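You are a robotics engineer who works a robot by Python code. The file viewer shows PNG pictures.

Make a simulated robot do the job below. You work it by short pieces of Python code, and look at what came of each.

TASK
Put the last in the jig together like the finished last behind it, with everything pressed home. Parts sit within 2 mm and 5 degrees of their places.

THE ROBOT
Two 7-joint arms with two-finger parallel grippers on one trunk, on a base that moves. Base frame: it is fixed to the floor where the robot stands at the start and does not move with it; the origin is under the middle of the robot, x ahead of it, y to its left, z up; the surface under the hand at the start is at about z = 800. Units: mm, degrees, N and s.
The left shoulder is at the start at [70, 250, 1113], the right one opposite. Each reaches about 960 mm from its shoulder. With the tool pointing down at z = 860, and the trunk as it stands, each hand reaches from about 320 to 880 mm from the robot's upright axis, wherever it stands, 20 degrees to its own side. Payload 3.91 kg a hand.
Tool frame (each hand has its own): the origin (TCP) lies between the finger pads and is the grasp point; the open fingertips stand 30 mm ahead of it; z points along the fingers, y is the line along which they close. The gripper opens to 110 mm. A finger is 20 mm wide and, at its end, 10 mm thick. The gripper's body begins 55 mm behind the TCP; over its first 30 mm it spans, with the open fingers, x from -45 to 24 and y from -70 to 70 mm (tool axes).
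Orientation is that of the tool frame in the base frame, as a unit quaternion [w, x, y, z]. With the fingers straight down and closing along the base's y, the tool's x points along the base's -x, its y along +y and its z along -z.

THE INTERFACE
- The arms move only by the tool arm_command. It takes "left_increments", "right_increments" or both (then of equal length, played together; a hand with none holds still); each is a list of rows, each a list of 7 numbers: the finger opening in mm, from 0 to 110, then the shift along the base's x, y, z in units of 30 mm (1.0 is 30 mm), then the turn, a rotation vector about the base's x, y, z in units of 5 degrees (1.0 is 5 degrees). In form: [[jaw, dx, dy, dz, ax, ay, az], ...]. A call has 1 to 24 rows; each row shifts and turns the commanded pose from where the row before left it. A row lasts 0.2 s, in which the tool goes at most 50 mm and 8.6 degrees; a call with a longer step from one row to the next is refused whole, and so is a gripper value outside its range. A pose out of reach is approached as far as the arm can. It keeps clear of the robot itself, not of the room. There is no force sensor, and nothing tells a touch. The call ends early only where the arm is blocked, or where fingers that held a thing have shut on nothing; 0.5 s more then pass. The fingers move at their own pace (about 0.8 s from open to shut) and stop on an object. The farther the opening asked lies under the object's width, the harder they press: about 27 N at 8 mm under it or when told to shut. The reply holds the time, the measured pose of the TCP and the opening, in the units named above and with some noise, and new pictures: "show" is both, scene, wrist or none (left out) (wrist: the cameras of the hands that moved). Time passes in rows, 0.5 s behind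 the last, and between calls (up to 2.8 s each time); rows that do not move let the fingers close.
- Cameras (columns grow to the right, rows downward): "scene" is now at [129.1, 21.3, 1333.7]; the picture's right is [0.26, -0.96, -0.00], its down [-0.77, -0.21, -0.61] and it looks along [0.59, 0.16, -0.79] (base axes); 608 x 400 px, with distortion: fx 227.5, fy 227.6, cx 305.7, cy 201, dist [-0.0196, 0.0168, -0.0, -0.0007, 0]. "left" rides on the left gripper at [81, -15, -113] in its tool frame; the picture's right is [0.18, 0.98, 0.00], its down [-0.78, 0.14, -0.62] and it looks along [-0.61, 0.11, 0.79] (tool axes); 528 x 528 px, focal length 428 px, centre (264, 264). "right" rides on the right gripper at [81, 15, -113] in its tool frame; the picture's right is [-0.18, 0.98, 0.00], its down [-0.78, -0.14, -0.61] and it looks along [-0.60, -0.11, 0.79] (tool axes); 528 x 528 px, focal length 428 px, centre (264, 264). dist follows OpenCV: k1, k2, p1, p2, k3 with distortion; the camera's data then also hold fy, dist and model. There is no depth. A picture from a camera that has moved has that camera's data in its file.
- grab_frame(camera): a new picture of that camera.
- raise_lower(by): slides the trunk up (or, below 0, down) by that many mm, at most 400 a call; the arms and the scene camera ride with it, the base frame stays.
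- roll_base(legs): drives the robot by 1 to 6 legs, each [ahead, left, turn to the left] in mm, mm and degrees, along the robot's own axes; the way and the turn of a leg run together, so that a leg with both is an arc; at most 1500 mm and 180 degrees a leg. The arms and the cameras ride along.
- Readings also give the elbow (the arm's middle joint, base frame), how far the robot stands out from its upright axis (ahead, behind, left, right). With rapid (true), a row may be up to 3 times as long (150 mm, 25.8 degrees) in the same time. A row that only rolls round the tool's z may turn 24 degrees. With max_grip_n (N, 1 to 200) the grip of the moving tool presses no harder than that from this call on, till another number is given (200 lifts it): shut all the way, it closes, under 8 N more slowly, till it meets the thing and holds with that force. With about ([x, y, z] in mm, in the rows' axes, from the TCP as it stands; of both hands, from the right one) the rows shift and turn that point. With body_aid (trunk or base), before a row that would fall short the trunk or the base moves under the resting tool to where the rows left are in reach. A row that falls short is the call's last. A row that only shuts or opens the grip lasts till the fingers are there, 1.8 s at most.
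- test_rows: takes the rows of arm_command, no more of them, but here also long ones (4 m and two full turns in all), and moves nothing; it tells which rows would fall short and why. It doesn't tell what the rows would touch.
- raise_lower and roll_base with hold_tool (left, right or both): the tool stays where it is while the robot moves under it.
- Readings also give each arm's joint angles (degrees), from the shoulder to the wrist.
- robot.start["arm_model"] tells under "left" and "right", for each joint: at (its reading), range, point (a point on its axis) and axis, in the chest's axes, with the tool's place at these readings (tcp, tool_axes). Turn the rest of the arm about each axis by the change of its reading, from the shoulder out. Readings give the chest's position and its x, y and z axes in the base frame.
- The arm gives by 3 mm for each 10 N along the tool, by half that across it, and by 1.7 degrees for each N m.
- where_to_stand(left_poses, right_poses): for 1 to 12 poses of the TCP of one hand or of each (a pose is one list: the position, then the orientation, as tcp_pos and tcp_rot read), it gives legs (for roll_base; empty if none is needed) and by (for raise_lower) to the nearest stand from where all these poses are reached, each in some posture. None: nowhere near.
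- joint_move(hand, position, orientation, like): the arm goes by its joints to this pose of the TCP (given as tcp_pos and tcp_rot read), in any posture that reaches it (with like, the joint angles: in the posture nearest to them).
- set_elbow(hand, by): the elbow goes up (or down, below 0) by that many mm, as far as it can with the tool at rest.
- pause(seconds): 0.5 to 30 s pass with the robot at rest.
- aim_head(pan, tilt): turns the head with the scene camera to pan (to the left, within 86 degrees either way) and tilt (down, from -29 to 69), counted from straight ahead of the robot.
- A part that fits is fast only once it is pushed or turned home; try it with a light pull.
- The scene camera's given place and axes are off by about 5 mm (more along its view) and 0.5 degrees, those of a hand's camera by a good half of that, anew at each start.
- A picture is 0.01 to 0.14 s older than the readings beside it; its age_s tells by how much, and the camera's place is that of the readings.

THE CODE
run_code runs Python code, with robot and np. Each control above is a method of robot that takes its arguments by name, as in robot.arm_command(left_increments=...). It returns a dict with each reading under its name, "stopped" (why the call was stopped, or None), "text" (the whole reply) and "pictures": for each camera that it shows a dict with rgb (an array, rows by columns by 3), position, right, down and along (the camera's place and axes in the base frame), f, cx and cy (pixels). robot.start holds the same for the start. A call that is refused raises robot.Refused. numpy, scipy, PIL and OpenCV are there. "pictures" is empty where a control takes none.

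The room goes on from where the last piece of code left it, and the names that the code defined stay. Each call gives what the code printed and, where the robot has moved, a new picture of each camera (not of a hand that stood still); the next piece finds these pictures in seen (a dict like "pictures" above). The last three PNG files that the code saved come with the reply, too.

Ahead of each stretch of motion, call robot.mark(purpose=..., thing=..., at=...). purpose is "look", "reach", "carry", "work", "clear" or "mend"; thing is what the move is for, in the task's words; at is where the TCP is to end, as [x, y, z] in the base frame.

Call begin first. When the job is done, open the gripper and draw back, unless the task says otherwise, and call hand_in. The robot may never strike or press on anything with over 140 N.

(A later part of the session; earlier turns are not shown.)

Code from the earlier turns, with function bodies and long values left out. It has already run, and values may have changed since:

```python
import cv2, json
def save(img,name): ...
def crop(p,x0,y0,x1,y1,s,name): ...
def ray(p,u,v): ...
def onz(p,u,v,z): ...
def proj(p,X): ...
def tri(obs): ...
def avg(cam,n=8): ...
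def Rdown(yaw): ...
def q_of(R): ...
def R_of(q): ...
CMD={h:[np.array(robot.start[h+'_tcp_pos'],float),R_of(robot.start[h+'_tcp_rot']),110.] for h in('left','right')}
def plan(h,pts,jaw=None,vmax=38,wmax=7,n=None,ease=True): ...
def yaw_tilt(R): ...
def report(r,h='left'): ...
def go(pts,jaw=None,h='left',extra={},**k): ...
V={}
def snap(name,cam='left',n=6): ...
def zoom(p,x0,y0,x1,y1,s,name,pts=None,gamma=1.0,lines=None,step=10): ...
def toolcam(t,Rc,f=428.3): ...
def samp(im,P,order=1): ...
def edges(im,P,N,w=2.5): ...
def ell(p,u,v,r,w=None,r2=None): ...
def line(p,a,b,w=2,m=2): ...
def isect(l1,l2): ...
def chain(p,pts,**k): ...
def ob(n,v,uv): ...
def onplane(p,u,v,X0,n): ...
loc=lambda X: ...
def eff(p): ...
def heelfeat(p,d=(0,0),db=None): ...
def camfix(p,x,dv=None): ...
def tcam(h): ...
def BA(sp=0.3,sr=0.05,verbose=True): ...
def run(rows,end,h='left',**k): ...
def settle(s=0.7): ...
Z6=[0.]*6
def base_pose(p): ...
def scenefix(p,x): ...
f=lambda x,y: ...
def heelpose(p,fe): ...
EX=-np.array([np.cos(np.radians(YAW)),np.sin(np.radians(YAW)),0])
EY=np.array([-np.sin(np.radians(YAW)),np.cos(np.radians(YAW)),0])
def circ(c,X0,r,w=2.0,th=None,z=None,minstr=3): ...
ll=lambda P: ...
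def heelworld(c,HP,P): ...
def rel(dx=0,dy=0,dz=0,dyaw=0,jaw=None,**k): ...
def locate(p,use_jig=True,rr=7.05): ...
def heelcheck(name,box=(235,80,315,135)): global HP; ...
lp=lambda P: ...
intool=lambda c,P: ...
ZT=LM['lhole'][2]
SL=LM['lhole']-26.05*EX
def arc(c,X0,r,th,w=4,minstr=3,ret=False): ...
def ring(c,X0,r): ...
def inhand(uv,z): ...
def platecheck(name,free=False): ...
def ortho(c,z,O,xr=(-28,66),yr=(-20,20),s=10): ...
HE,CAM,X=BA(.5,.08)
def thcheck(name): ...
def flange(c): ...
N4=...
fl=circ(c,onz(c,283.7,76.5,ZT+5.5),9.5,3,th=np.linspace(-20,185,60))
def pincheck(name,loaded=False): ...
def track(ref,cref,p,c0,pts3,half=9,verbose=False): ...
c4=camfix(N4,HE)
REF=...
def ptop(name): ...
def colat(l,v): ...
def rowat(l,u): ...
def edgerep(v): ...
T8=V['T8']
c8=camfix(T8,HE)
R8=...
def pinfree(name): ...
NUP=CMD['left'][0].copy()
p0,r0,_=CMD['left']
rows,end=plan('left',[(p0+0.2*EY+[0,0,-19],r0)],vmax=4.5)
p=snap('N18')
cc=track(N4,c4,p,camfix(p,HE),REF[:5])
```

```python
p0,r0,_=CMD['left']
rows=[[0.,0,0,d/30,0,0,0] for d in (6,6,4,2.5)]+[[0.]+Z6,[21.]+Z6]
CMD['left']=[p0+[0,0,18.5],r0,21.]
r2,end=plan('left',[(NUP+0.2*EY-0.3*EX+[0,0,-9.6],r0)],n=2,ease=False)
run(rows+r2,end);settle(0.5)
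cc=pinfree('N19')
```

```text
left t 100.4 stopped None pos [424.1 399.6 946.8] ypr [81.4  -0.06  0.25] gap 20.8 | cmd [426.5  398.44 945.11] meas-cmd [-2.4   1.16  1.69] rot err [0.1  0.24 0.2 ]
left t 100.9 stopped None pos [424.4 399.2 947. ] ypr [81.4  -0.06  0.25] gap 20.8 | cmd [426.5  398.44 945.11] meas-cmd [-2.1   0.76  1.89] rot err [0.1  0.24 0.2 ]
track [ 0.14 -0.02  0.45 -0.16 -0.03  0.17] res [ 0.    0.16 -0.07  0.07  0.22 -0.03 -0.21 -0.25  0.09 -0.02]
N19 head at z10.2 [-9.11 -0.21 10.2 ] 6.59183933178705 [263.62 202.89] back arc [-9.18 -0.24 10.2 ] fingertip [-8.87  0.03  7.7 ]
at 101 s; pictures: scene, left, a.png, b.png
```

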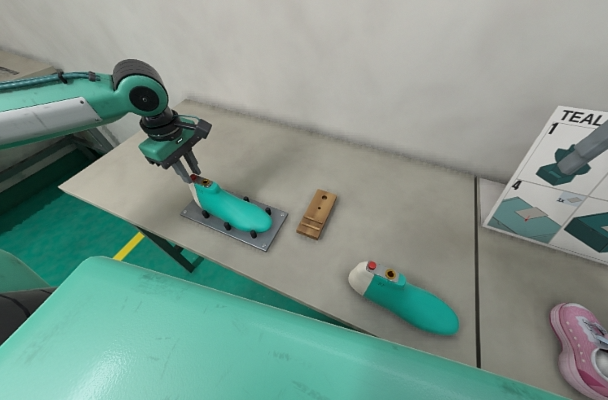

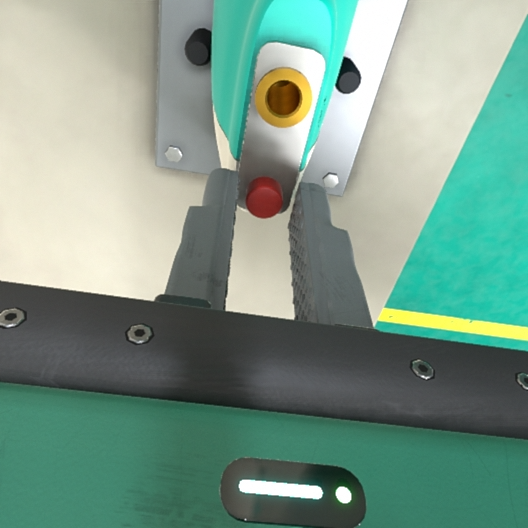

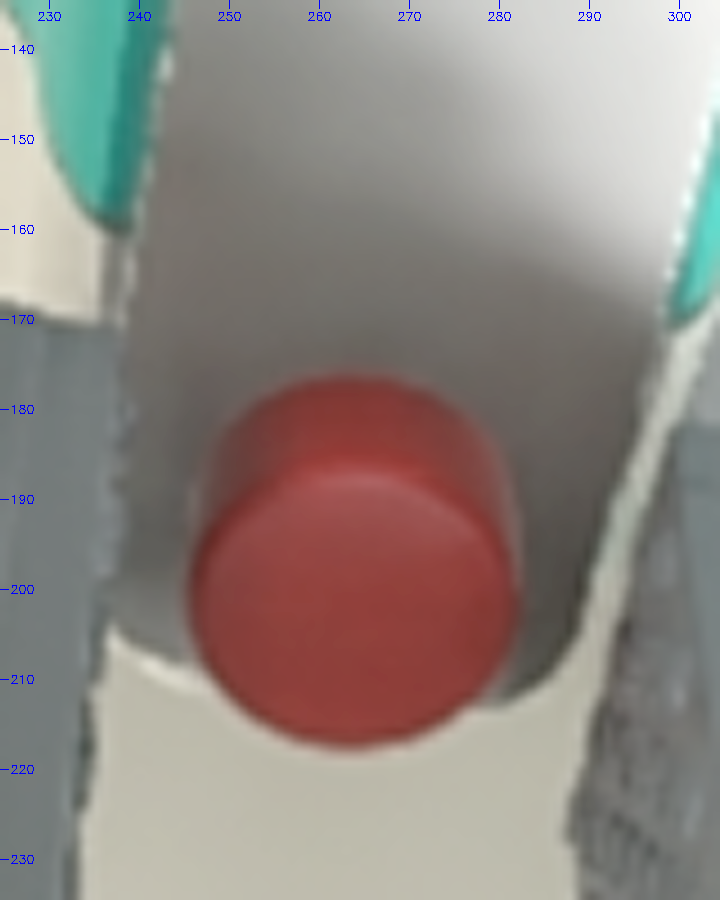

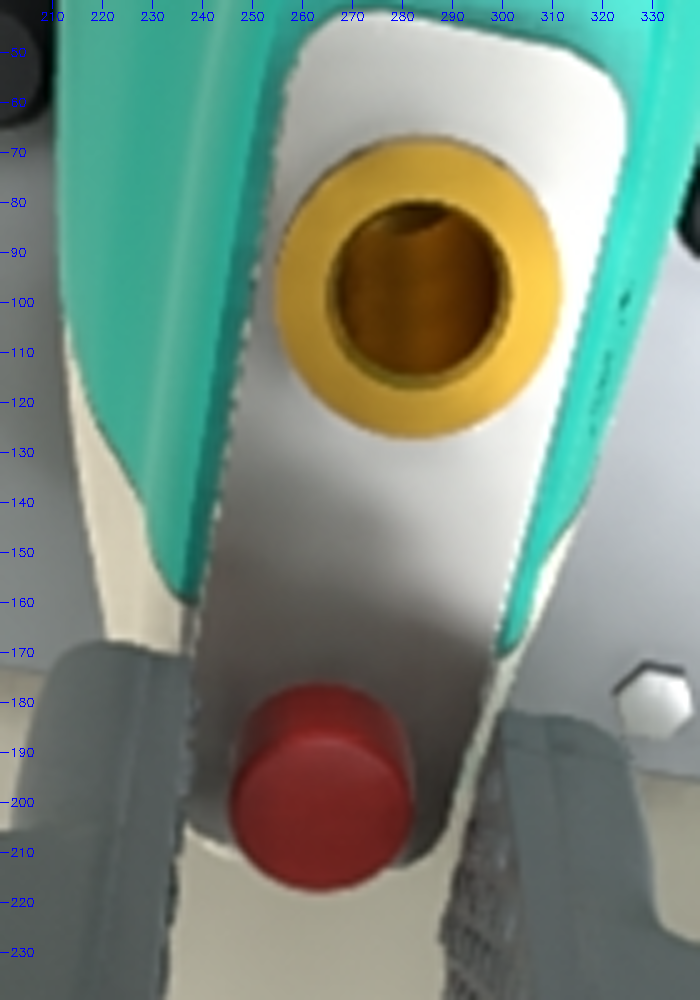

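```python
def ftip(name):
    p=snap(name);p['loaded']=True;cc=track(N4,c4,p,camfix(p,HE),REF[:5]);t=ll(cc['T']+cc['RT'].apply([0,0,29.8]))
    hp=proj(cc,arc(cc,onz(cc,264.5,203,ZT+t[2]+2.5),6.5,np.linspace(30,130,30),w=3))
    print(name,'cmd z',CMD['left'][0][2].round(2),'fingertip',t,'head px',hp);return p
p0,r0,_=CMD['left']
run([[0.]+Z6,[0.]+Z6],[p0,r0,0.]);ftip('N20');edgerep('N20')
rel(0,0,2.2,n=2,ease=False);settle(0.5);p=ftip('N21');edgerep('N21');zoom(p,200,40,340,240,5,'b.png')
```

```text
left t 101.6 stopped None pos [424.6 399.2 947. ] ypr [81.56 -0.24  0.1 ] gap 12.5 | cmd [426.5  398.44 945.11] meas-cmd [-1.9   0.76  1.89] rot err [0.25 0.06 0.36]
track [ 1.   -0.4   0.47 -0.16  0.1   0.16] res [-0.07  0.1  -0.24 -0.31  0.41  0.08 -0.14 -0.27  0.11  0.3 ]
N20 cmd z 945.11 fingertip [-8.84 -0.6   8.13] head px [[264.45 202.97]]
N20 heelL 219.34 heelR 308.68 lastL 213.08 plateR_front 321.75 plateR_back 306.47 plateFront 45.54 split 222.21
left t 102.3 stopped None pos [424.8 399.3 947.1] ypr [81.4  -0.24  0.1 ] gap 12.5 | cmd [426.5  398.44 947.31] meas-cmd [-1.7   0.86 -0.21] rot err [0.25 0.06 0.2 ]
left t 102.8 stopped None pos [424.8 399.4 947.1] ypr [81.4  -0.24  0.1 ] gap 12.5 | cmd [426.5  398.44 947.31] meas-cmd [-1.7   0.96 -0.21] rot err [0.25 0.06 0.2 ]
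track [ 0.85 -0.43  0.36 -0.15  0.1   0.24] res [-0.08  0.08 -0.13 -0.25  0.33  0.02 -0.04 -0.28 -0.    0.35]
N21 cmd z 947.31 fingertip [-8.93 -0.53  8.29] head px [[264.43 202.97]]
N21 heelL 219.26 heelR 308.81 lastL 213.07 plateR_front 321.88 plateR_back 306.46 plateFront 45.11 split 222.16
at 103 s; pictures: scene, left, b.png
```

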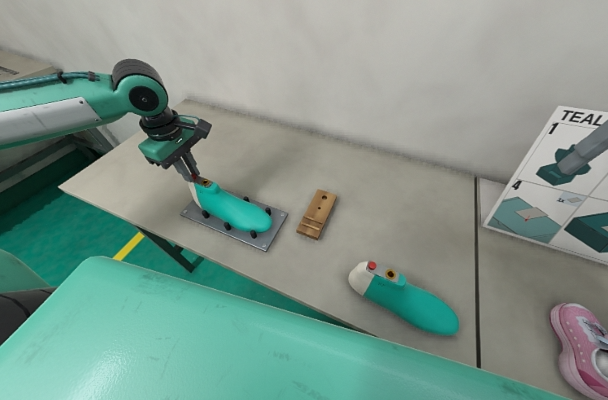

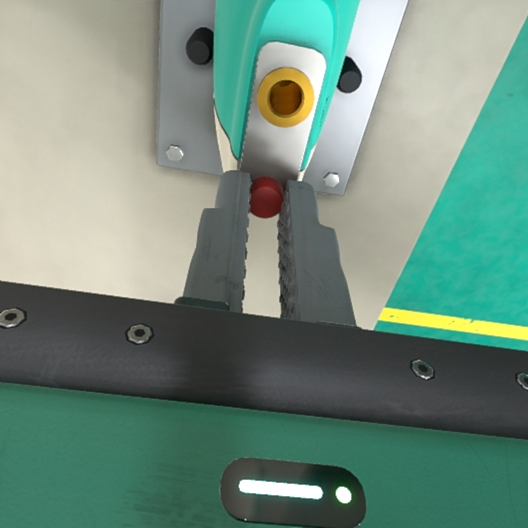

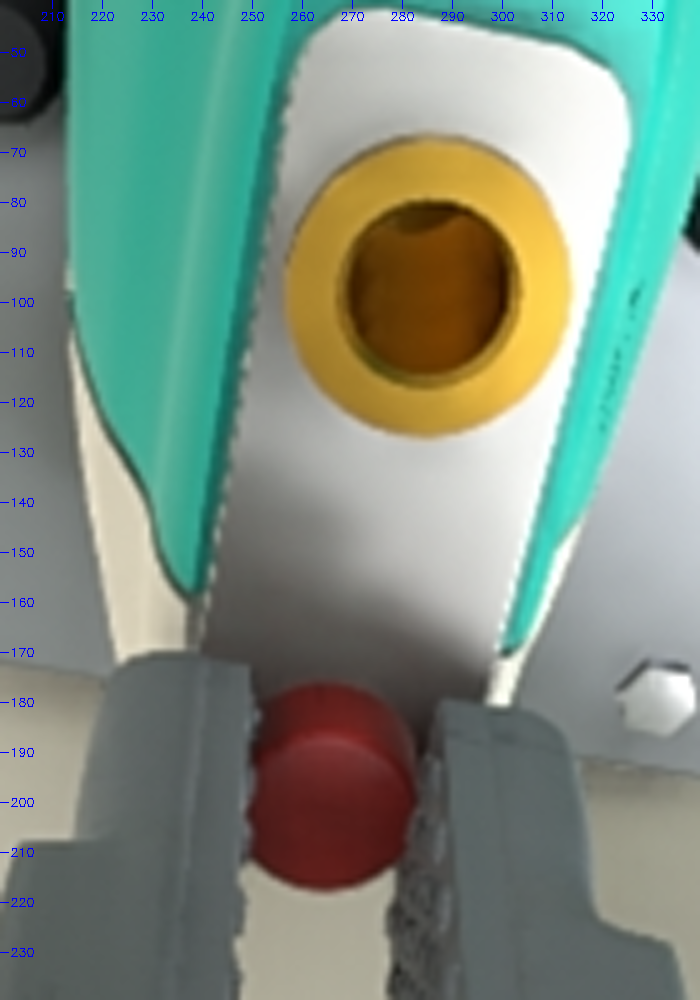

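```python
rel(0,0,1.0,n=1,ease=False);settle(0.7);p=ftip('N22');edgerep('N22');zoom(p,200,40,340,240,5,'b.png')
```

```text
left t 103.3 stopped None pos [425.3 397.9 949.1] ypr [81.4  -0.24  0.1 ] gap 12.5 | cmd [426.5  398.44 948.31] meas-cmd [-1.2  -0.54  0.79] rot err [0.25 0.06 0.2 ]
left t 104.0 stopped None pos [425.4 398.  949. ] ypr [81.56 -0.24  0.1 ] gap 12.5 | cmd [426.5  398.44 948.31] meas-cmd [-1.1  -0.44  0.69] rot err [0.25 0.06 0.36]
track [ 0.68  0.8  -0.59  0.05  0.07  0.22] res [-0.03 -0.08  0.05 -0.18  0.19  0.05  0.03 -0.13 -0.17  0.35]
N22 cmd z 948.31 fingertip [-8.81 -0.71  9.65] head px [[264.43 202.99]]
N22 heelL 219.34 heelR 308.88 lastL 213.38 plateR_front 322.07 plateR_back 308.22 plateFront 44.66 split 222.39
at 104 s; pictures: scene, b.png
```

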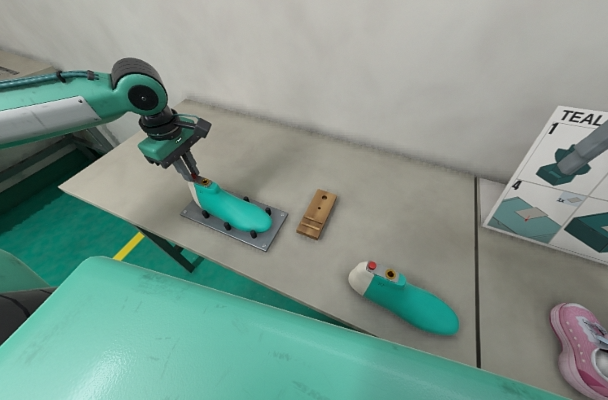

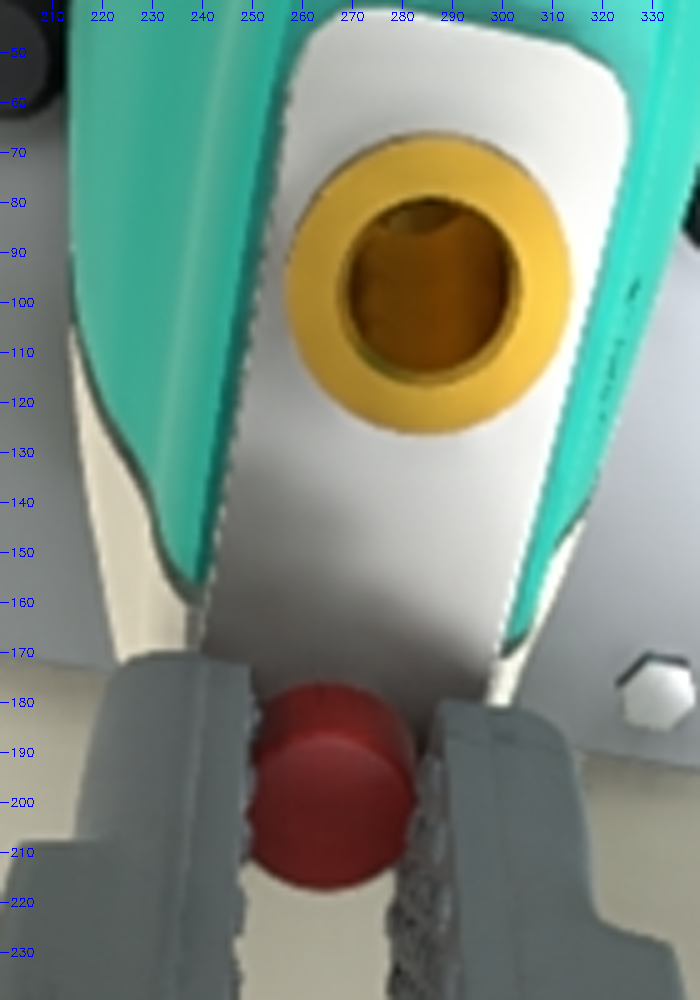

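```python
for v in['N19','N20','N21','N22']:
    p=V[v];cc=track(N4,c4,p,camfix(p,HE),REF[1:5]);f_=circ(cc,fl[0],9.35,3,th=np.linspace(-20,185,60));i_=circ(cc,fl[0],5.9,2)
    print(v,'fingertip',ll(cc['T']+cc['RT'].apply([0,0,29.8])),'flange',ll(f_[0]),round(f_[1],3),f_[2],'inner',i_[2],round(i_[1],3))
im=np.hstack([cv2.resize(V[v]['rgb'][30:225,205:340],None,fx=4.5,fy=4.5,interpolation=cv2.INTER_CUBIC) for v in['N21','N22']]);save(im,'a.png')
d=np.clip(128+3*(V['N22']['rgb'].astype(int)-V['N21']['rgb']),0,255).astype(np.uint8);zoom(d,150,0,400,230,4,'b.png')
```

```text
track [ 0.15 -0.34  0.3   0.   -0.02  0.17] res [-0.1   0.05  0.23 -0.06 -0.14 -0.11  0.04  0.11]
N19 fingertip [-8.64 -0.02  7.54] flange [28.04 -0.64  5.5 ] 9.389 [283.23  99.09] inner [283.24  99.18] 6.097
track [ 0.86 -0.61  0.38 -0.06  0.04  0.15] res [-0.24 -0.34  0.43  0.07 -0.15 -0.17  0.01  0.39]
N20 fingertip [-8.66 -0.51  8.04] flange [27.95 -0.46  5.5 ] 9.442 [285.4   99.29] inner [285.42  99.43] 6.119
track [ 0.68 -0.59  0.31 -0.07  0.03  0.22] res [-0.12 -0.29  0.35  0.02 -0.07 -0.2  -0.1   0.42]
N21 fingertip [-8.79 -0.41  8.24] flange [27.91 -0.43  5.5 ] 9.428 [285.24  98.79] inner [285.28  98.93] 6.108
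track [ 0.6   0.96 -0.5  -0.03  0.04  0.21] res [ 0.08 -0.18  0.19  0.08 -0.04 -0.2  -0.17  0.28]
N22 fingertip [-8.92 -0.63  9.73] flange [27.45 -0.5   5.5 ] 9.493 [285.31  98.42] inner [285.47  96.74] 5.675
at 104 s; pictures: a.png, b.png
```

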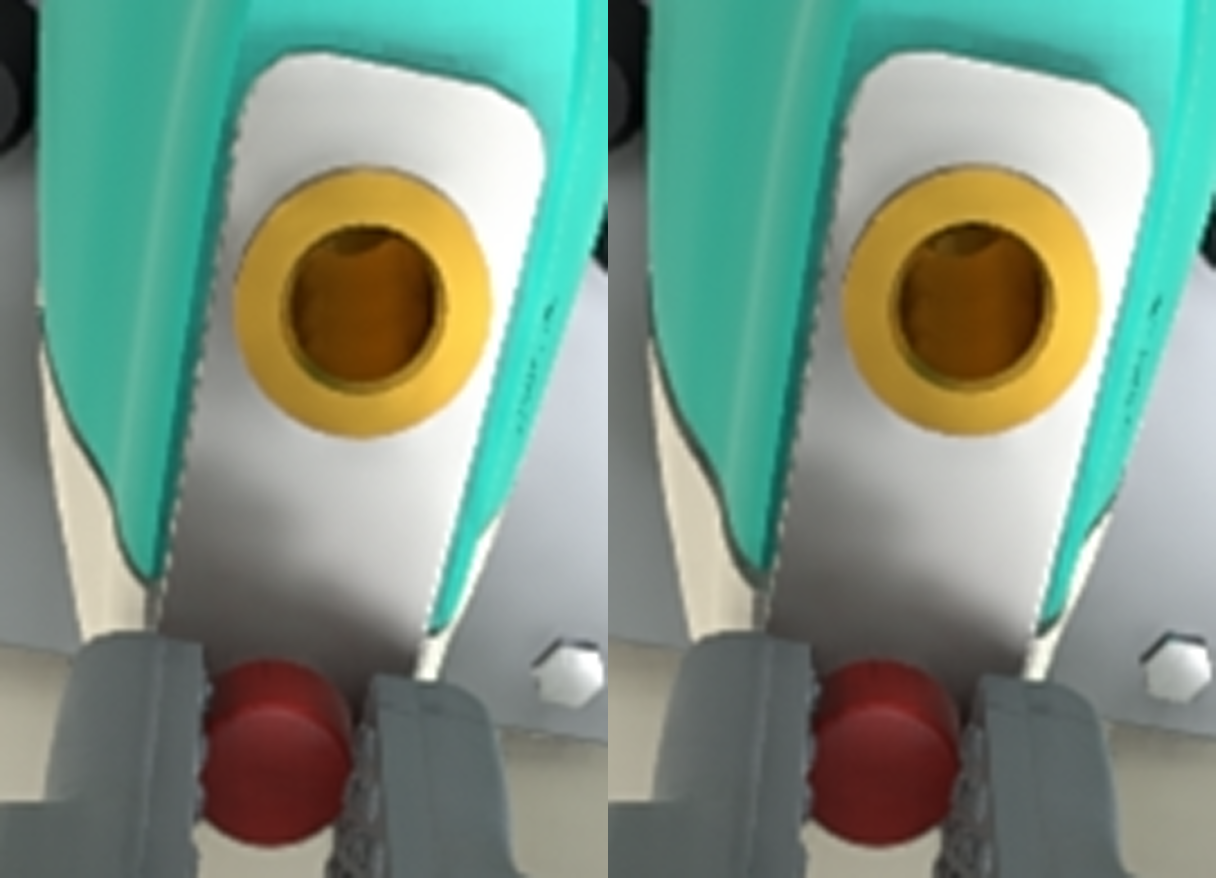

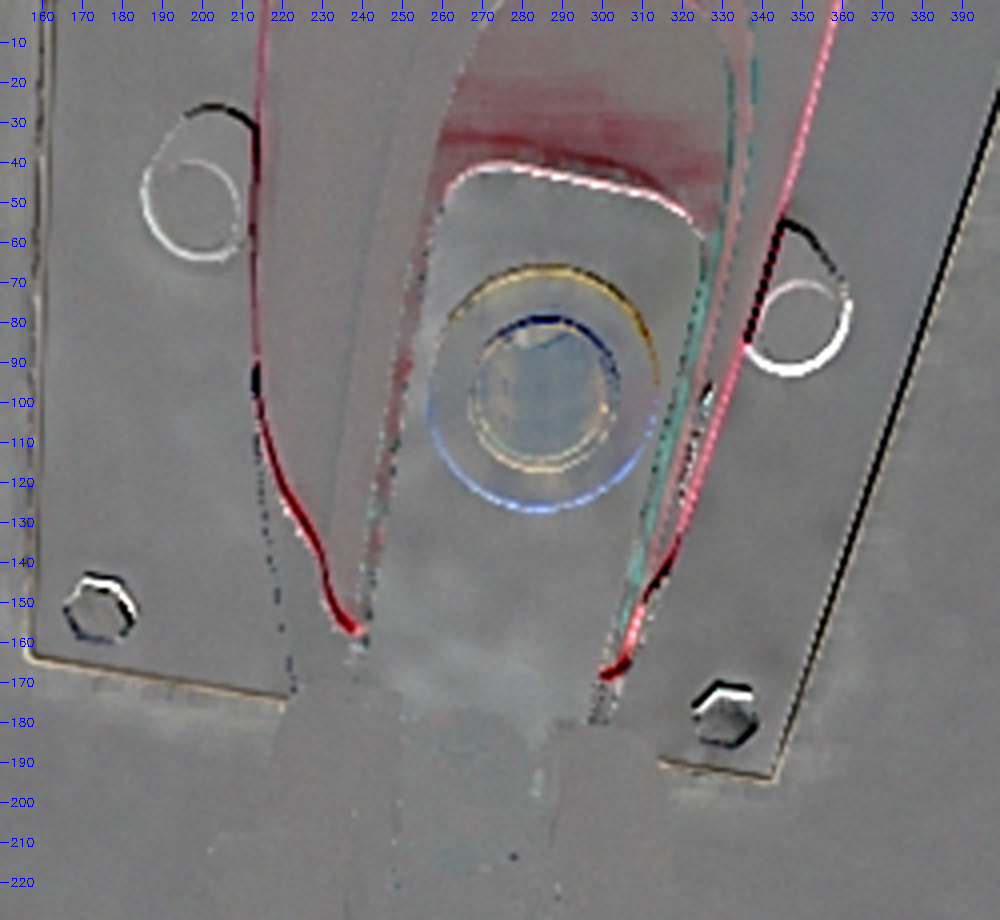

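```python
robot.mark(purpose='mend',thing='heel, plate and thimble',at=[426,398,947])
rel(0,-0.2,14,vmax=3.5)
p=snap('N23');p['loaded']=True;cc=track(N4,c4,p,camfix(p,HE),REF[1:5]);print(ll(cc['T']+cc['RT'].apply([0,0,29.8])));edgerep('N23');zoom(p,200,20,340,240,4.5 and 4,'b.png')
```

```text
left t 105.6 stopped None pos [424.6 397.9 962.5] ypr [81.4  -0.24  0.1 ] gap 12.5 | cmd [426.7  398.41 962.31] meas-cmd [-2.1  -0.51  0.19] rot err [0.25 0.06 0.2 ]
track [ 0.96  0.22  0.44 -0.09  0.    0.17] res [-0.23 -0.06  0.49 -0.31 -0.17  0.17 -0.04  0.12]
[-8.63 -1.   23.76]
N23 heelL 219.70 heelR 309.35 lastL 215.87 plateR_front 321.90 plateR_back 306.59 plateFront 44.80 split 222.96
at 106 s; pictures: scene, left, b.png
```

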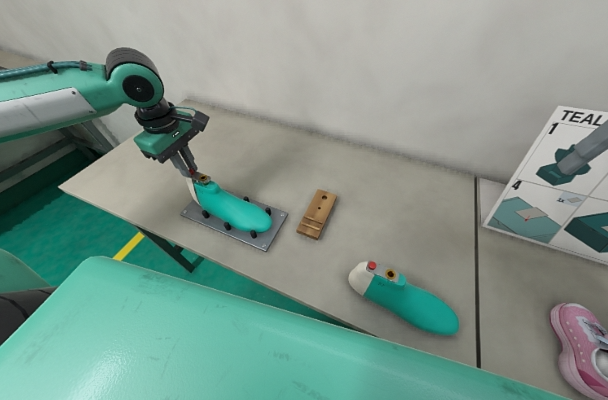

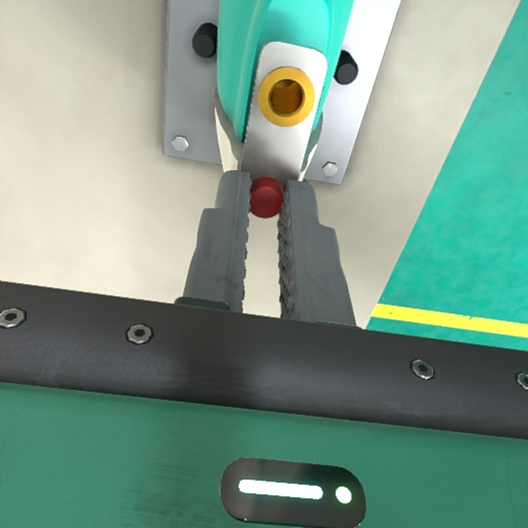

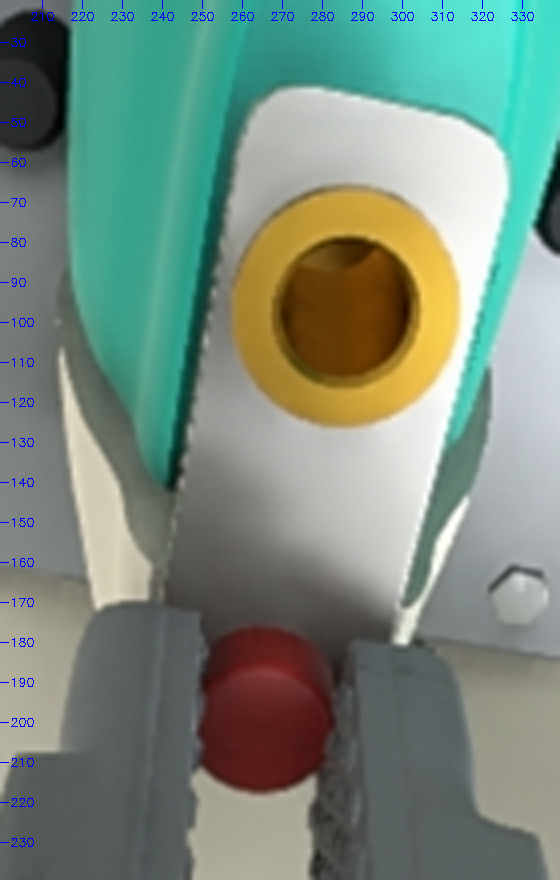

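```python
robot.mark(purpose='work',thing='heel, plate and pin',at=[426,398,947])
p0,r0,_=CMD['left'];d=0.4*EX+0.25*EY
go([(p0+d+[0,0,-10],r0),(p0+d+[0,0,-26],r0)],vmax=4)
p=snap('N24');p['loaded']=True;cc=track(N4,c4,p,camfix(p,HE),REF[1:5]);print(ll(cc['T']+cc['RT'].apply([0,0,29.8])));edgerep('N24');zoom(p,200,40,340,240,5,'b.png')
f_=circ(cc,fl[0],9.35,3,th=np.linspace(-20,185,60));print('flange',ll(f_[0]),f_[1],f_[2])
```

```text
left t 107.4 stopped None pos [425.4 398.1 944.3] ypr [81.49 -0.35 -0.3 ] gap 12.7 | cmd [426.39 398.05 936.31] meas-cmd [-0.99  0.05  7.99] rot err [ 0.3  -0.35  0.29]
track [-0.36 -0.07  1.06  0.02  0.01  0.06] res [-0.09 -0.07  0.16  0.1  -0.13 -0.12  0.07  0.09]
[-7.93 -0.57  6.26]
N24 heelL 219.47 heelR 310.52 lastL 213.22 plateR_front 321.87 plateR_back 306.78 plateFront 47.77 split 222.20
flange [27.58 -0.48  5.5 ] 9.516030038802455 [284.89 104.49]
at 107 s; pictures: scene, left, b.png
```

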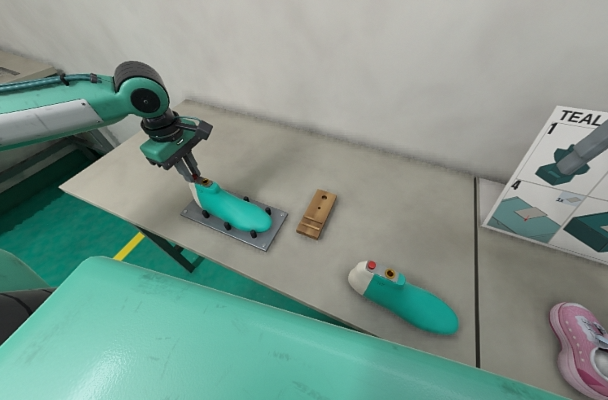

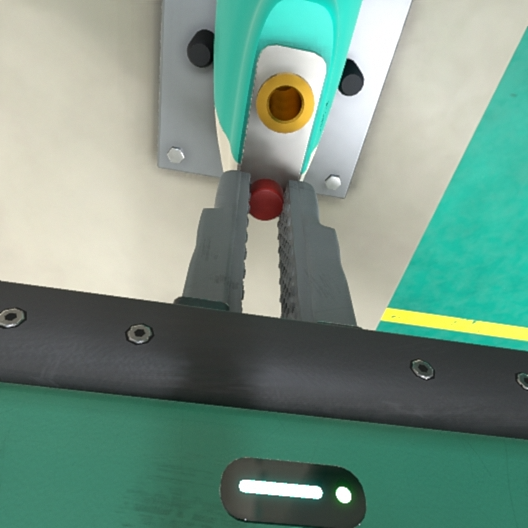

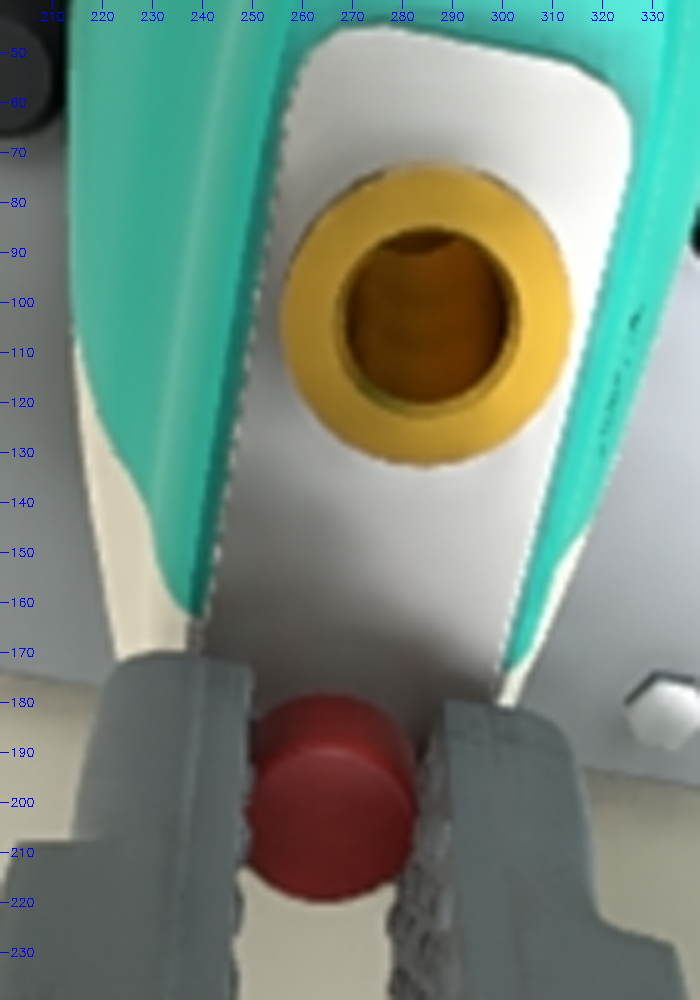

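```python
robot.mark(purpose='work',thing='brass thimble',at=[421,362,946])
p0,r0,_=CMD['left']
rows=[[0.,0,0,d/30,0,0,0] for d in (4,3)]+[[0.]+Z6,[22.]+Z6]
CMD['left']=[p0+[0,0,7],r0,22.]
tgt=p0+35.8*EX+[0,0,16]
r2,end=plan('left',[(p0+4*EX+[0,0,15],r0),(tgt,r0)],vmax=14)
run(rows+r2,end)
def thfree(name):
    p=snap(name);p['loaded']=True;cc=track(T8,c8,p,camfix(p,HE),R8,half=8)
    f1=arc(cc,SL+27.5*EX-.5*EY+[0,0,6.5],9.4,np.linspace(20,140,50),w=4)
    print(name,'cmd z',CMD['left'][0][2].round(2),'fingertip',ll(cc['T']+cc['RT'].apply([0,0,29.8])),'flange at z6',ll(onz(cc,*proj(cc,f1)[0],ZT+6)),proj(cc,f1))
    zoom(p,210,120,325,305,6,'a.png');return cc
cc=thfree('T11')
```

```text
left t 109.5 stopped None pos [419.3 363.  954.2] ypr [81.24  0.01  0.16] gap 21.5 | cmd [420.91 362.67 952.31] meas-cmd [-1.61  0.33  1.89] rot err [0.01 0.16 0.04]
track [-0.31 -0.48 -0.99  0.04  0.02 -0.02] res [-0.07  0.02  0.11 -0.01  0.    0.04 -0.04 -0.03]
T11 cmd z 952.31 fingertip [27.11 -0.52 14.24] flange at z6 [27.46 -0.17  6.  ] [[265.43 187.94]]
at 110 s; pictures: scene, left, a.png
```

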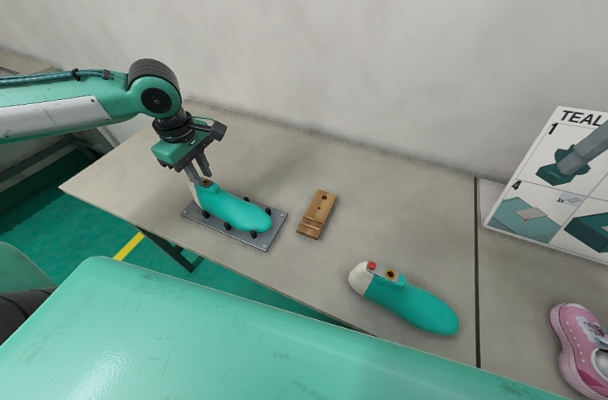

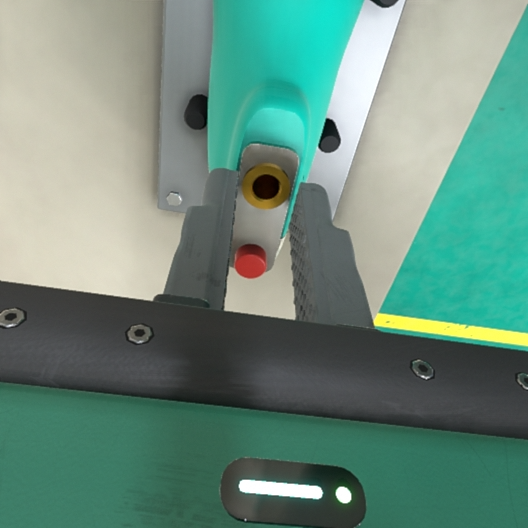

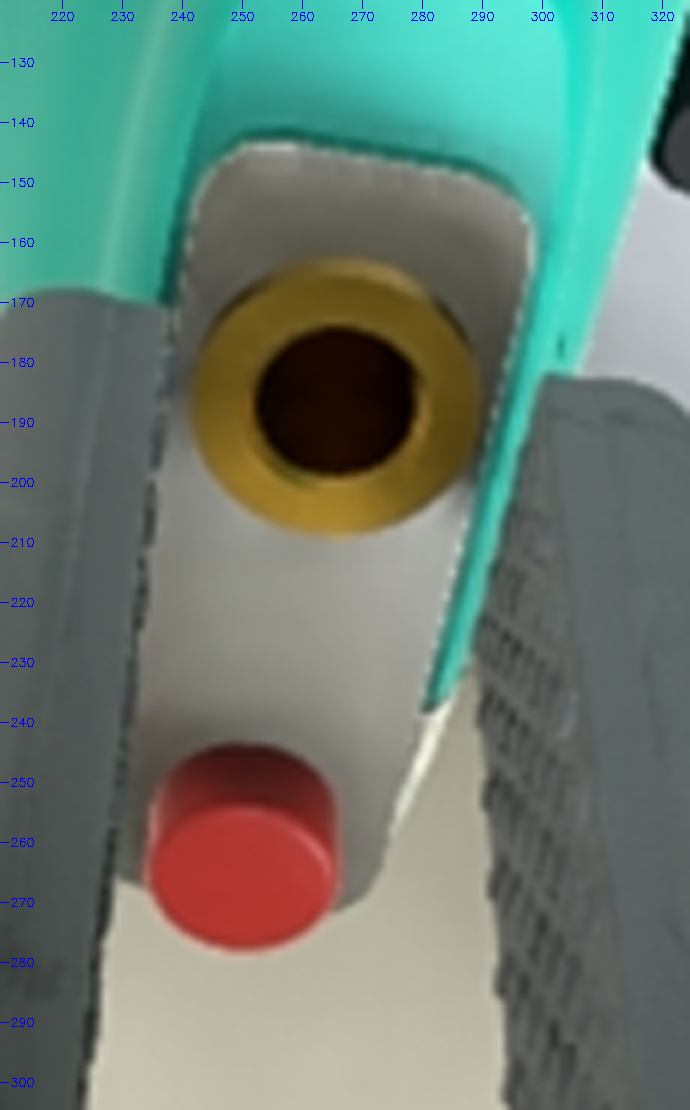

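```python
def thtip(name):
    p=snap(name);p['loaded']=True;cc=track(T8,c8,p,camfix(p,HE),R8,half=8)
    l=line(p,(254,153),(286,157.5),w=5);print(name,'cmd z',CMD['left'][0][2].round(2),'fingertip',ll(cc['T']+cc['RT'].apply([0,0,29.8])),'plate front row',rowat(l,270));return p
CMD['left'][2]=0.
p0,r0,_=CMD['left'];TUP=p0.copy()
rows,end=plan('left',[(p0+0.35*EY+[0,0,-11],r0)],vmax=4.5)
run([[0.]+Z6]+rows,end);thtip('T12')
rel(0,0.2,-15.5,vmax=4.5);settle(0.7);p=thtip('T13');zoom(p,210,120,325,305,6,'a.png')
```

```text
left t 110.9 stopped None pos [418.5 363.2 946.6] ypr [81.24 -0.15  0.17] gap 0.3 | cmd [420.57 362.73 941.31] meas-cmd [-2.07  0.47  5.29] rot err [0.17 0.15 0.04]
track [-0.   -0.29 -0.63  0.1   0.01  0.09] res [ 0.2   0.01 -0.18  0.07 -0.02  0.07  0.03 -0.1 ]
T12 cmd z 941.31 fingertip [27.28  0.58  7.01] plate front row 153.11061782877752
left t 112.1 stopped None pos [418.3 363.1 946.5] ypr [81.49 -0.42 -0.21] gap 0.3 | cmd [420.37 362.76 925.81] meas-cmd [-2.07  0.34 20.69] rot err [ 0.39 -0.27  0.29]
left t 112.8 stopped None pos [418.4 363.1 946.5] ypr [81.4  -0.42 -0.21] gap 0.3 | cmd [420.37 362.76 925.81] meas-cmd [-1.97  0.34 20.69] rot err [ 0.39 -0.27  0.2 ]
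track [-0.58 -0.21 -0.64  0.12  0.   -0.02] res [ 0.23 -0.09 -0.27  0.04 -0.05  0.26  0.08 -0.14]
T13 cmd z 925.81 fingertip [27.17  0.62  6.81] plate front row 153.2583831281503
at 113 s; pictures: scene, left, a.png
```

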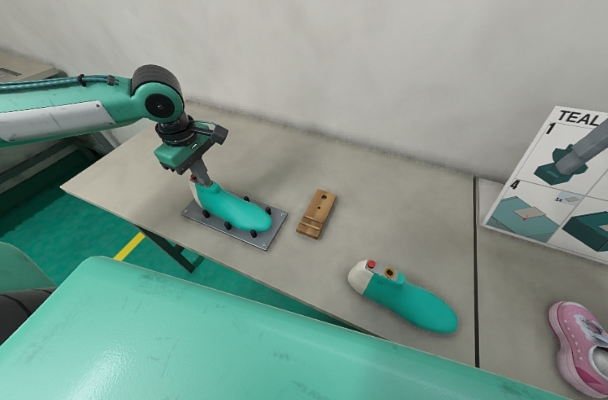

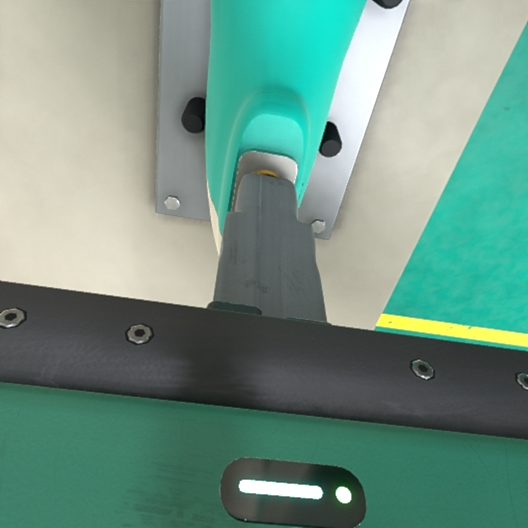

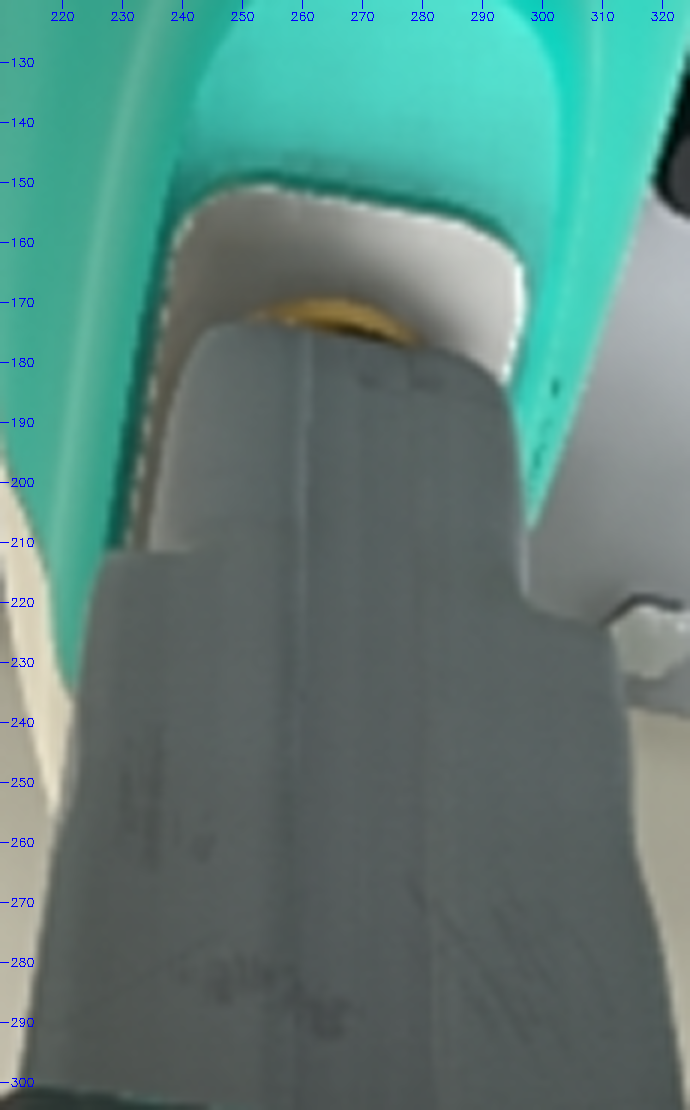

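```python
p0,r0,_=CMD['left']
rows=[[0.,0,0,d/30,0,0,0] for d in (7,7,5,3.5)]+[[0.]+Z6,[25.]+Z6]
CMD['left']=[p0+[0,0,22.5],r0,25.]
tg=p0-0.5*EY+0.4*EX;tg[2]=942.6
r2,end=plan('left',[(tg,r0)],n=2,ease=False)
run(rows+r2,end);settle(0.5)
cc=thfree('T14')
```

```text
left t 114.9 stopped None pos [419.7 363.  943.4] ypr [81.4  -0.05  0.41] gap 24.8 | cmd [420.8  362.28 942.6 ] meas-cmd [-1.1   0.72  0.8 ] rot err [0.11 0.4  0.2 ]
left t 115.4 stopped None pos [419.7 362.9 943.4] ypr [81.4  -0.05  0.41] gap 24.8 | cmd [420.8  362.28 942.6 ] meas-cmd [-1.1   0.62  0.8 ] rot err [0.11 0.4  0.2 ]
track [-0.7   0.7   0.43 -0.1   0.03 -0.08] res [-0.22 -0.08  0.19  0.    0.08 -0.06 -0.06  0.08]
T14 cmd z 942.6 fingertip [27.13  0.08  4.33] flange at z6 [27.72 -0.27  6.  ] [[263.74 199.82]]
at 115 s; pictures: scene, left, a.png
```

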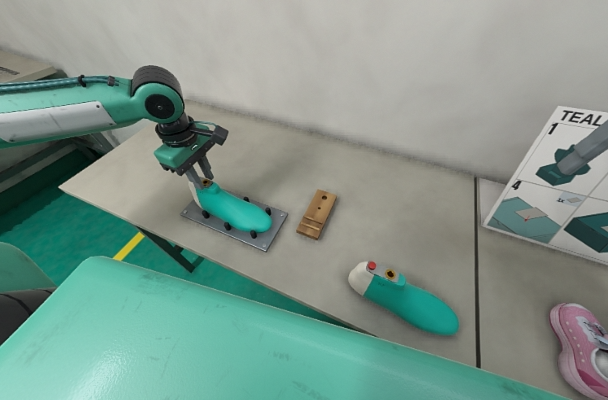

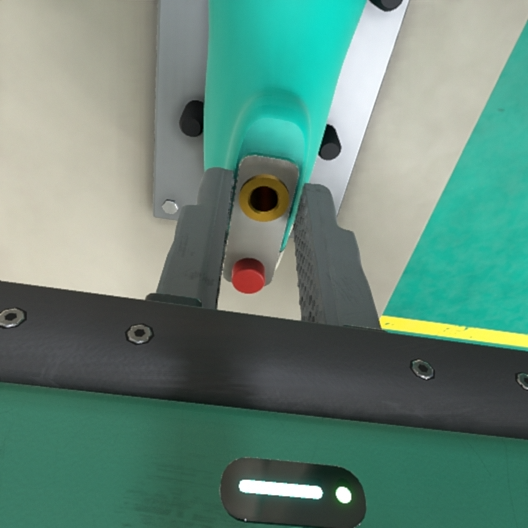

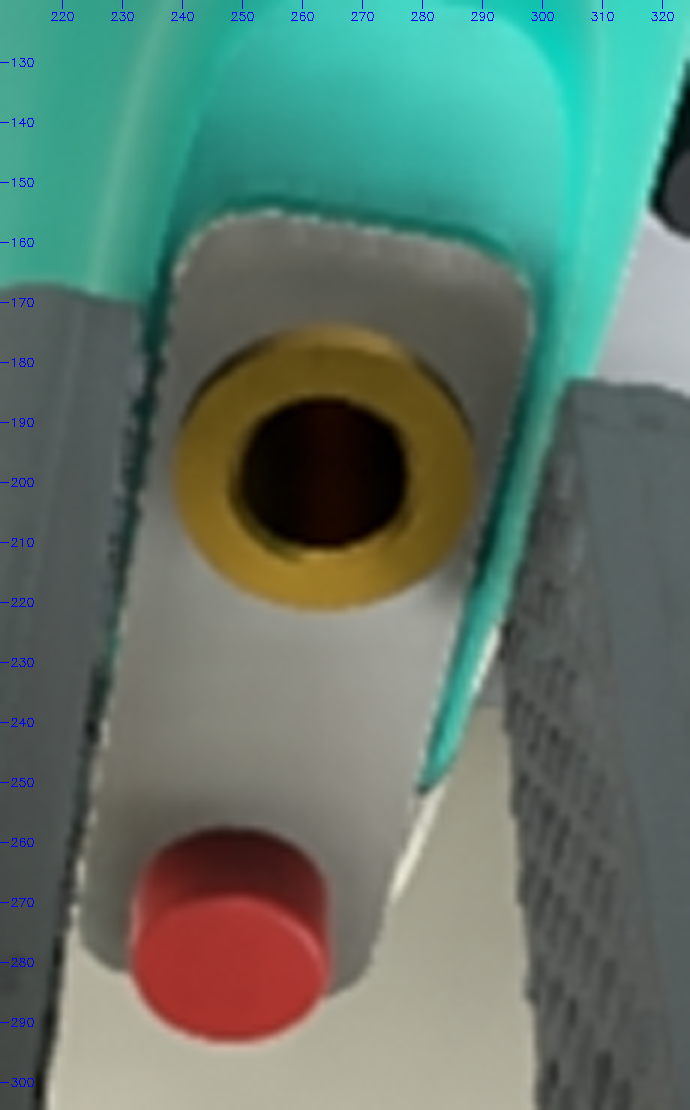

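```python
p0,r0,_=CMD['left']
run([[25.,0,0,.8/30,0,0,0],[0.]+Z6,[0.]+Z6],[p0+[0,0,.8],r0,0.],max_grip_n=3);settle(0.5)
cc=thfree('T15')
rel(0,0,1.8,n=3,ease=False);settle(0.7)
cc=thfree('T16')
d=np.clip(128+3*(V['T16']['rgb'].astype(int)-V['T15']['rgb']),0,255).astype(np.uint8);zoom(d,150,80,360,310,4,'b.png')
```

```text
left t 116.5 stopped None pos [418.9 362.6 944.7] ypr [81.33 -0.16  0.01] gap 18.9 | cmd [420.8  362.28 943.4 ] meas-cmd [-1.9   0.32  1.3 ] rot err [ 0.16 -0.01  0.13]
left t 117.0 stopped None pos [418.9 362.6 944.7] ypr [81.33 -0.16  0.01] gap 18.9 | cmd [420.8  362.28 943.4 ] meas-cmd [-1.9   0.32  1.3 ] rot err [ 0.16 -0.01  0.13]
track [ 0.13  0.24 -0.44  0.02 -0.03  0.06] res [ 0.2   0.05 -0.2  -0.04 -0.07  0.03  0.07 -0.02]
T15 cmd z 943.4 fingertip [27.27 -0.17  4.77] flange at z6 [27.92 -0.11  6.  ] [[264.83 199.28]]
left t 117.7 stopped None pos [419.7 363.3 945.6] ypr [81.33 -0.16  0.01] gap 18.9 | cmd [420.8  362.28 945.2 ] meas-cmd [-1.1   1.02  0.4 ] rot err [ 0.16 -0.01  0.13]
left t 118.4 stopped None pos [419.  363.1 946.2] ypr [81.33 -0.17 -0.15] gap 18.9 | cmd [420.8  362.28 945.2 ] meas-cmd [-1.8   0.82  1.  ] rot err [ 0.15 -0.17  0.13]
track [ 0.05 -0.45 -0.01  0.02 -0.01  0.02] res [ 0.05  0.05 -0.03 -0.03 -0.03  0.01  0.01 -0.01]
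T16 cmd z 945.2 fingertip [26.88 -0.16  6.63] flange at z6 [27.86 -0.07  6.  ] [[265.09 196.05]]
at 118 s; pictures: scene, left, a.png, b.png
```

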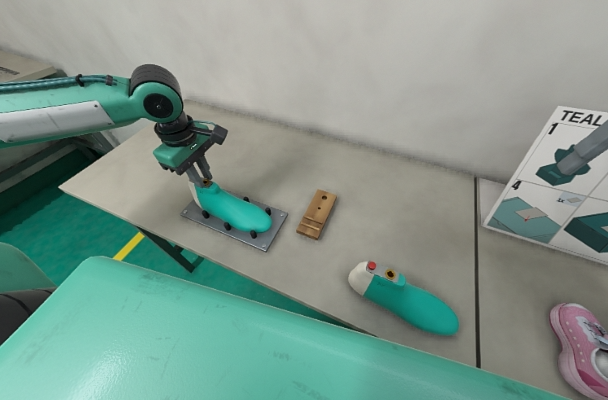

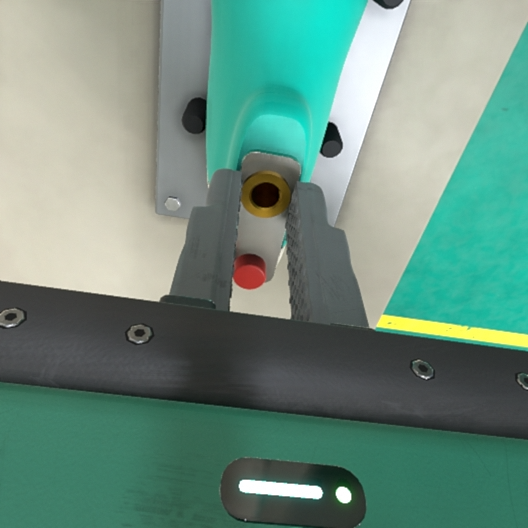

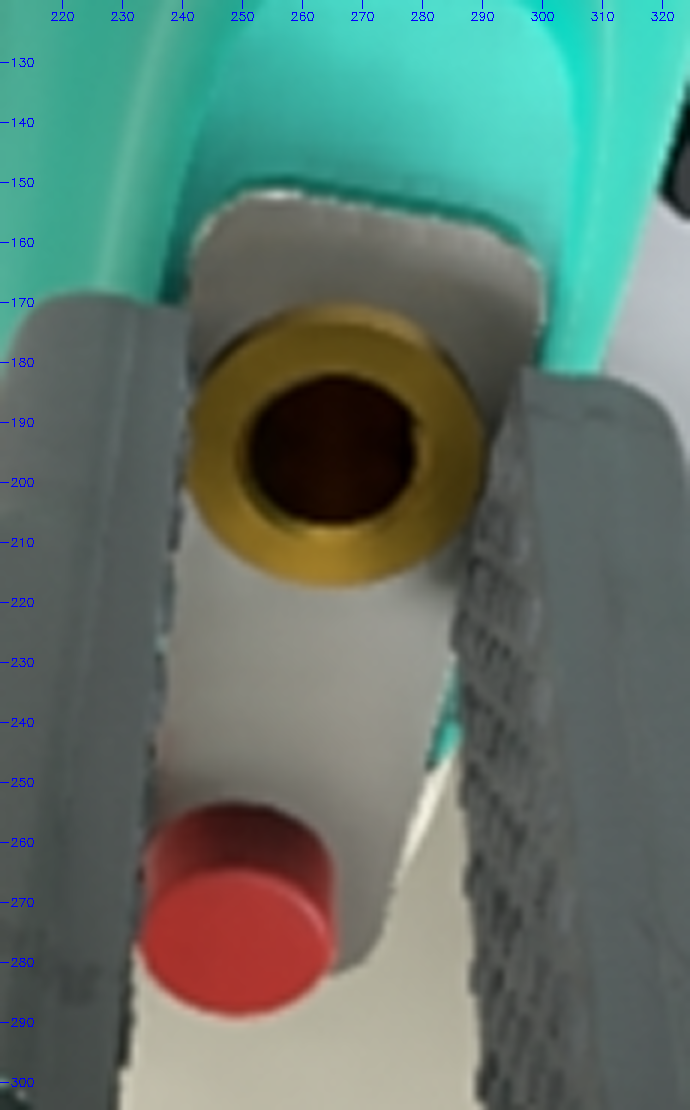

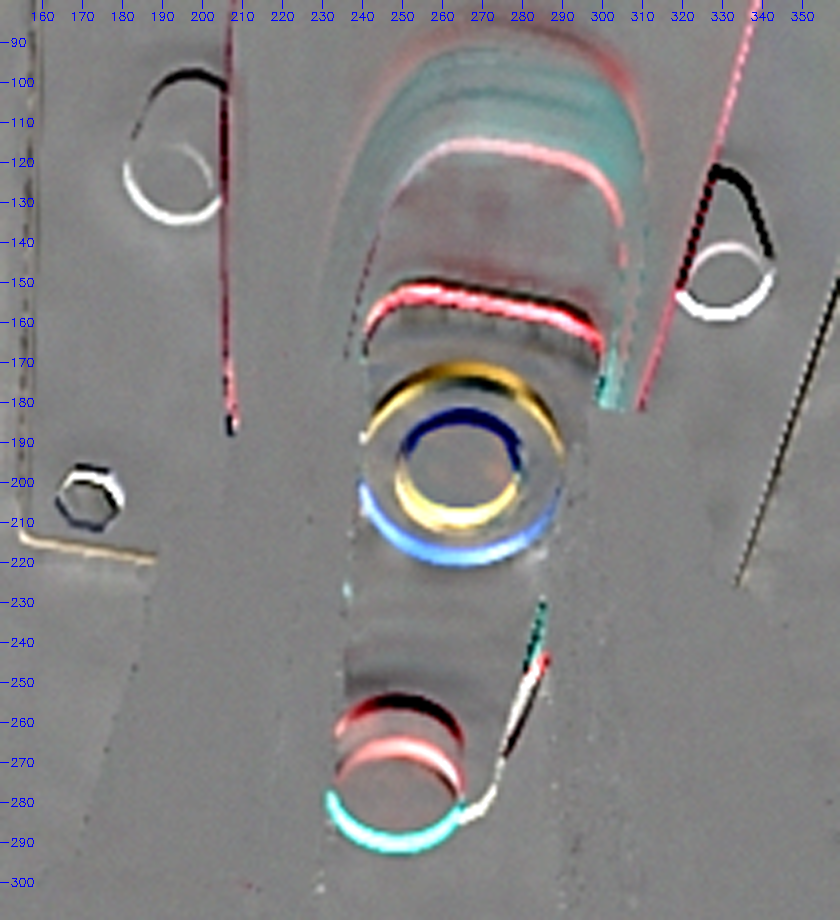

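```python
a=circ(cc,SL-8.4*EX-.5*EY+[0,0,10.2],6.8,3,th=np.linspace(0,170,50));print('pin head at z10.2',ll(a[0]),a[1]);PINOBS=[(cc,*a[2])]
robot.mark(purpose='clear',thing='assembled last',at=[440,425,1090])
p0,r0,_=CMD['left'];CMD['left'][2]=60.
r2,end=plan('left',[(p0+[0,3,35],r0),([440,425,1090],r0)],jaw=110,vmax=32)
run([[34.]+Z6]+r2,end,max_grip_n=200);settle(1.5)
F=snap('F');cf=track(N4,c4,F,camfix(F,HE),REF[1:3]);SF=snap('SF','scene')
zoom(F,215,0,335,120,8,'a.png',lines=[ring(cf,SL-8.4*EX-.5*EY+[0,0,10.2],6.9),ring(cf,fl[0],9.4)])
im=np.hstack([cv2.resize(SF['rgb'][165:245,175:285],None,fx=6,fy=6,interpolation=cv2.INTER_CUBIC),cv2.resize(SF['rgb'][255:335,342:452],None,fx=6,fy=6,interpolation=cv2.INTER_CUBIC)]);save(im,'b.png')
```

```text
pin head at z10.2 [-9.07 -0.1  10.2 ] 6.673242865078058
left t 120.6 stopped None pos [ 440.3  425.4 1090.4] ypr [81.4  -0.16  0.01] gap 110.1 | cmd [ 440.  425. 1090.] meas-cmd [0.3 0.4 0.4] rot err [ 0.16 -0.01  0.2 ]
left t 122.1 stopped None pos [ 440.3  425.3 1090. ] ypr [81.4  -0.25 -0.06] gap 110.1 | cmd [ 440.  425. 1090.] meas-cmd [0.3 0.3 0. ] rot err [ 0.24 -0.1   0.2 ]
track [-0.2  -0.96 -1.32 -0.   -0.03  0.13] res [-0.04  0.22  0.05 -0.23]
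at 122 s; pictures: scene, left, a.png, b.png
```

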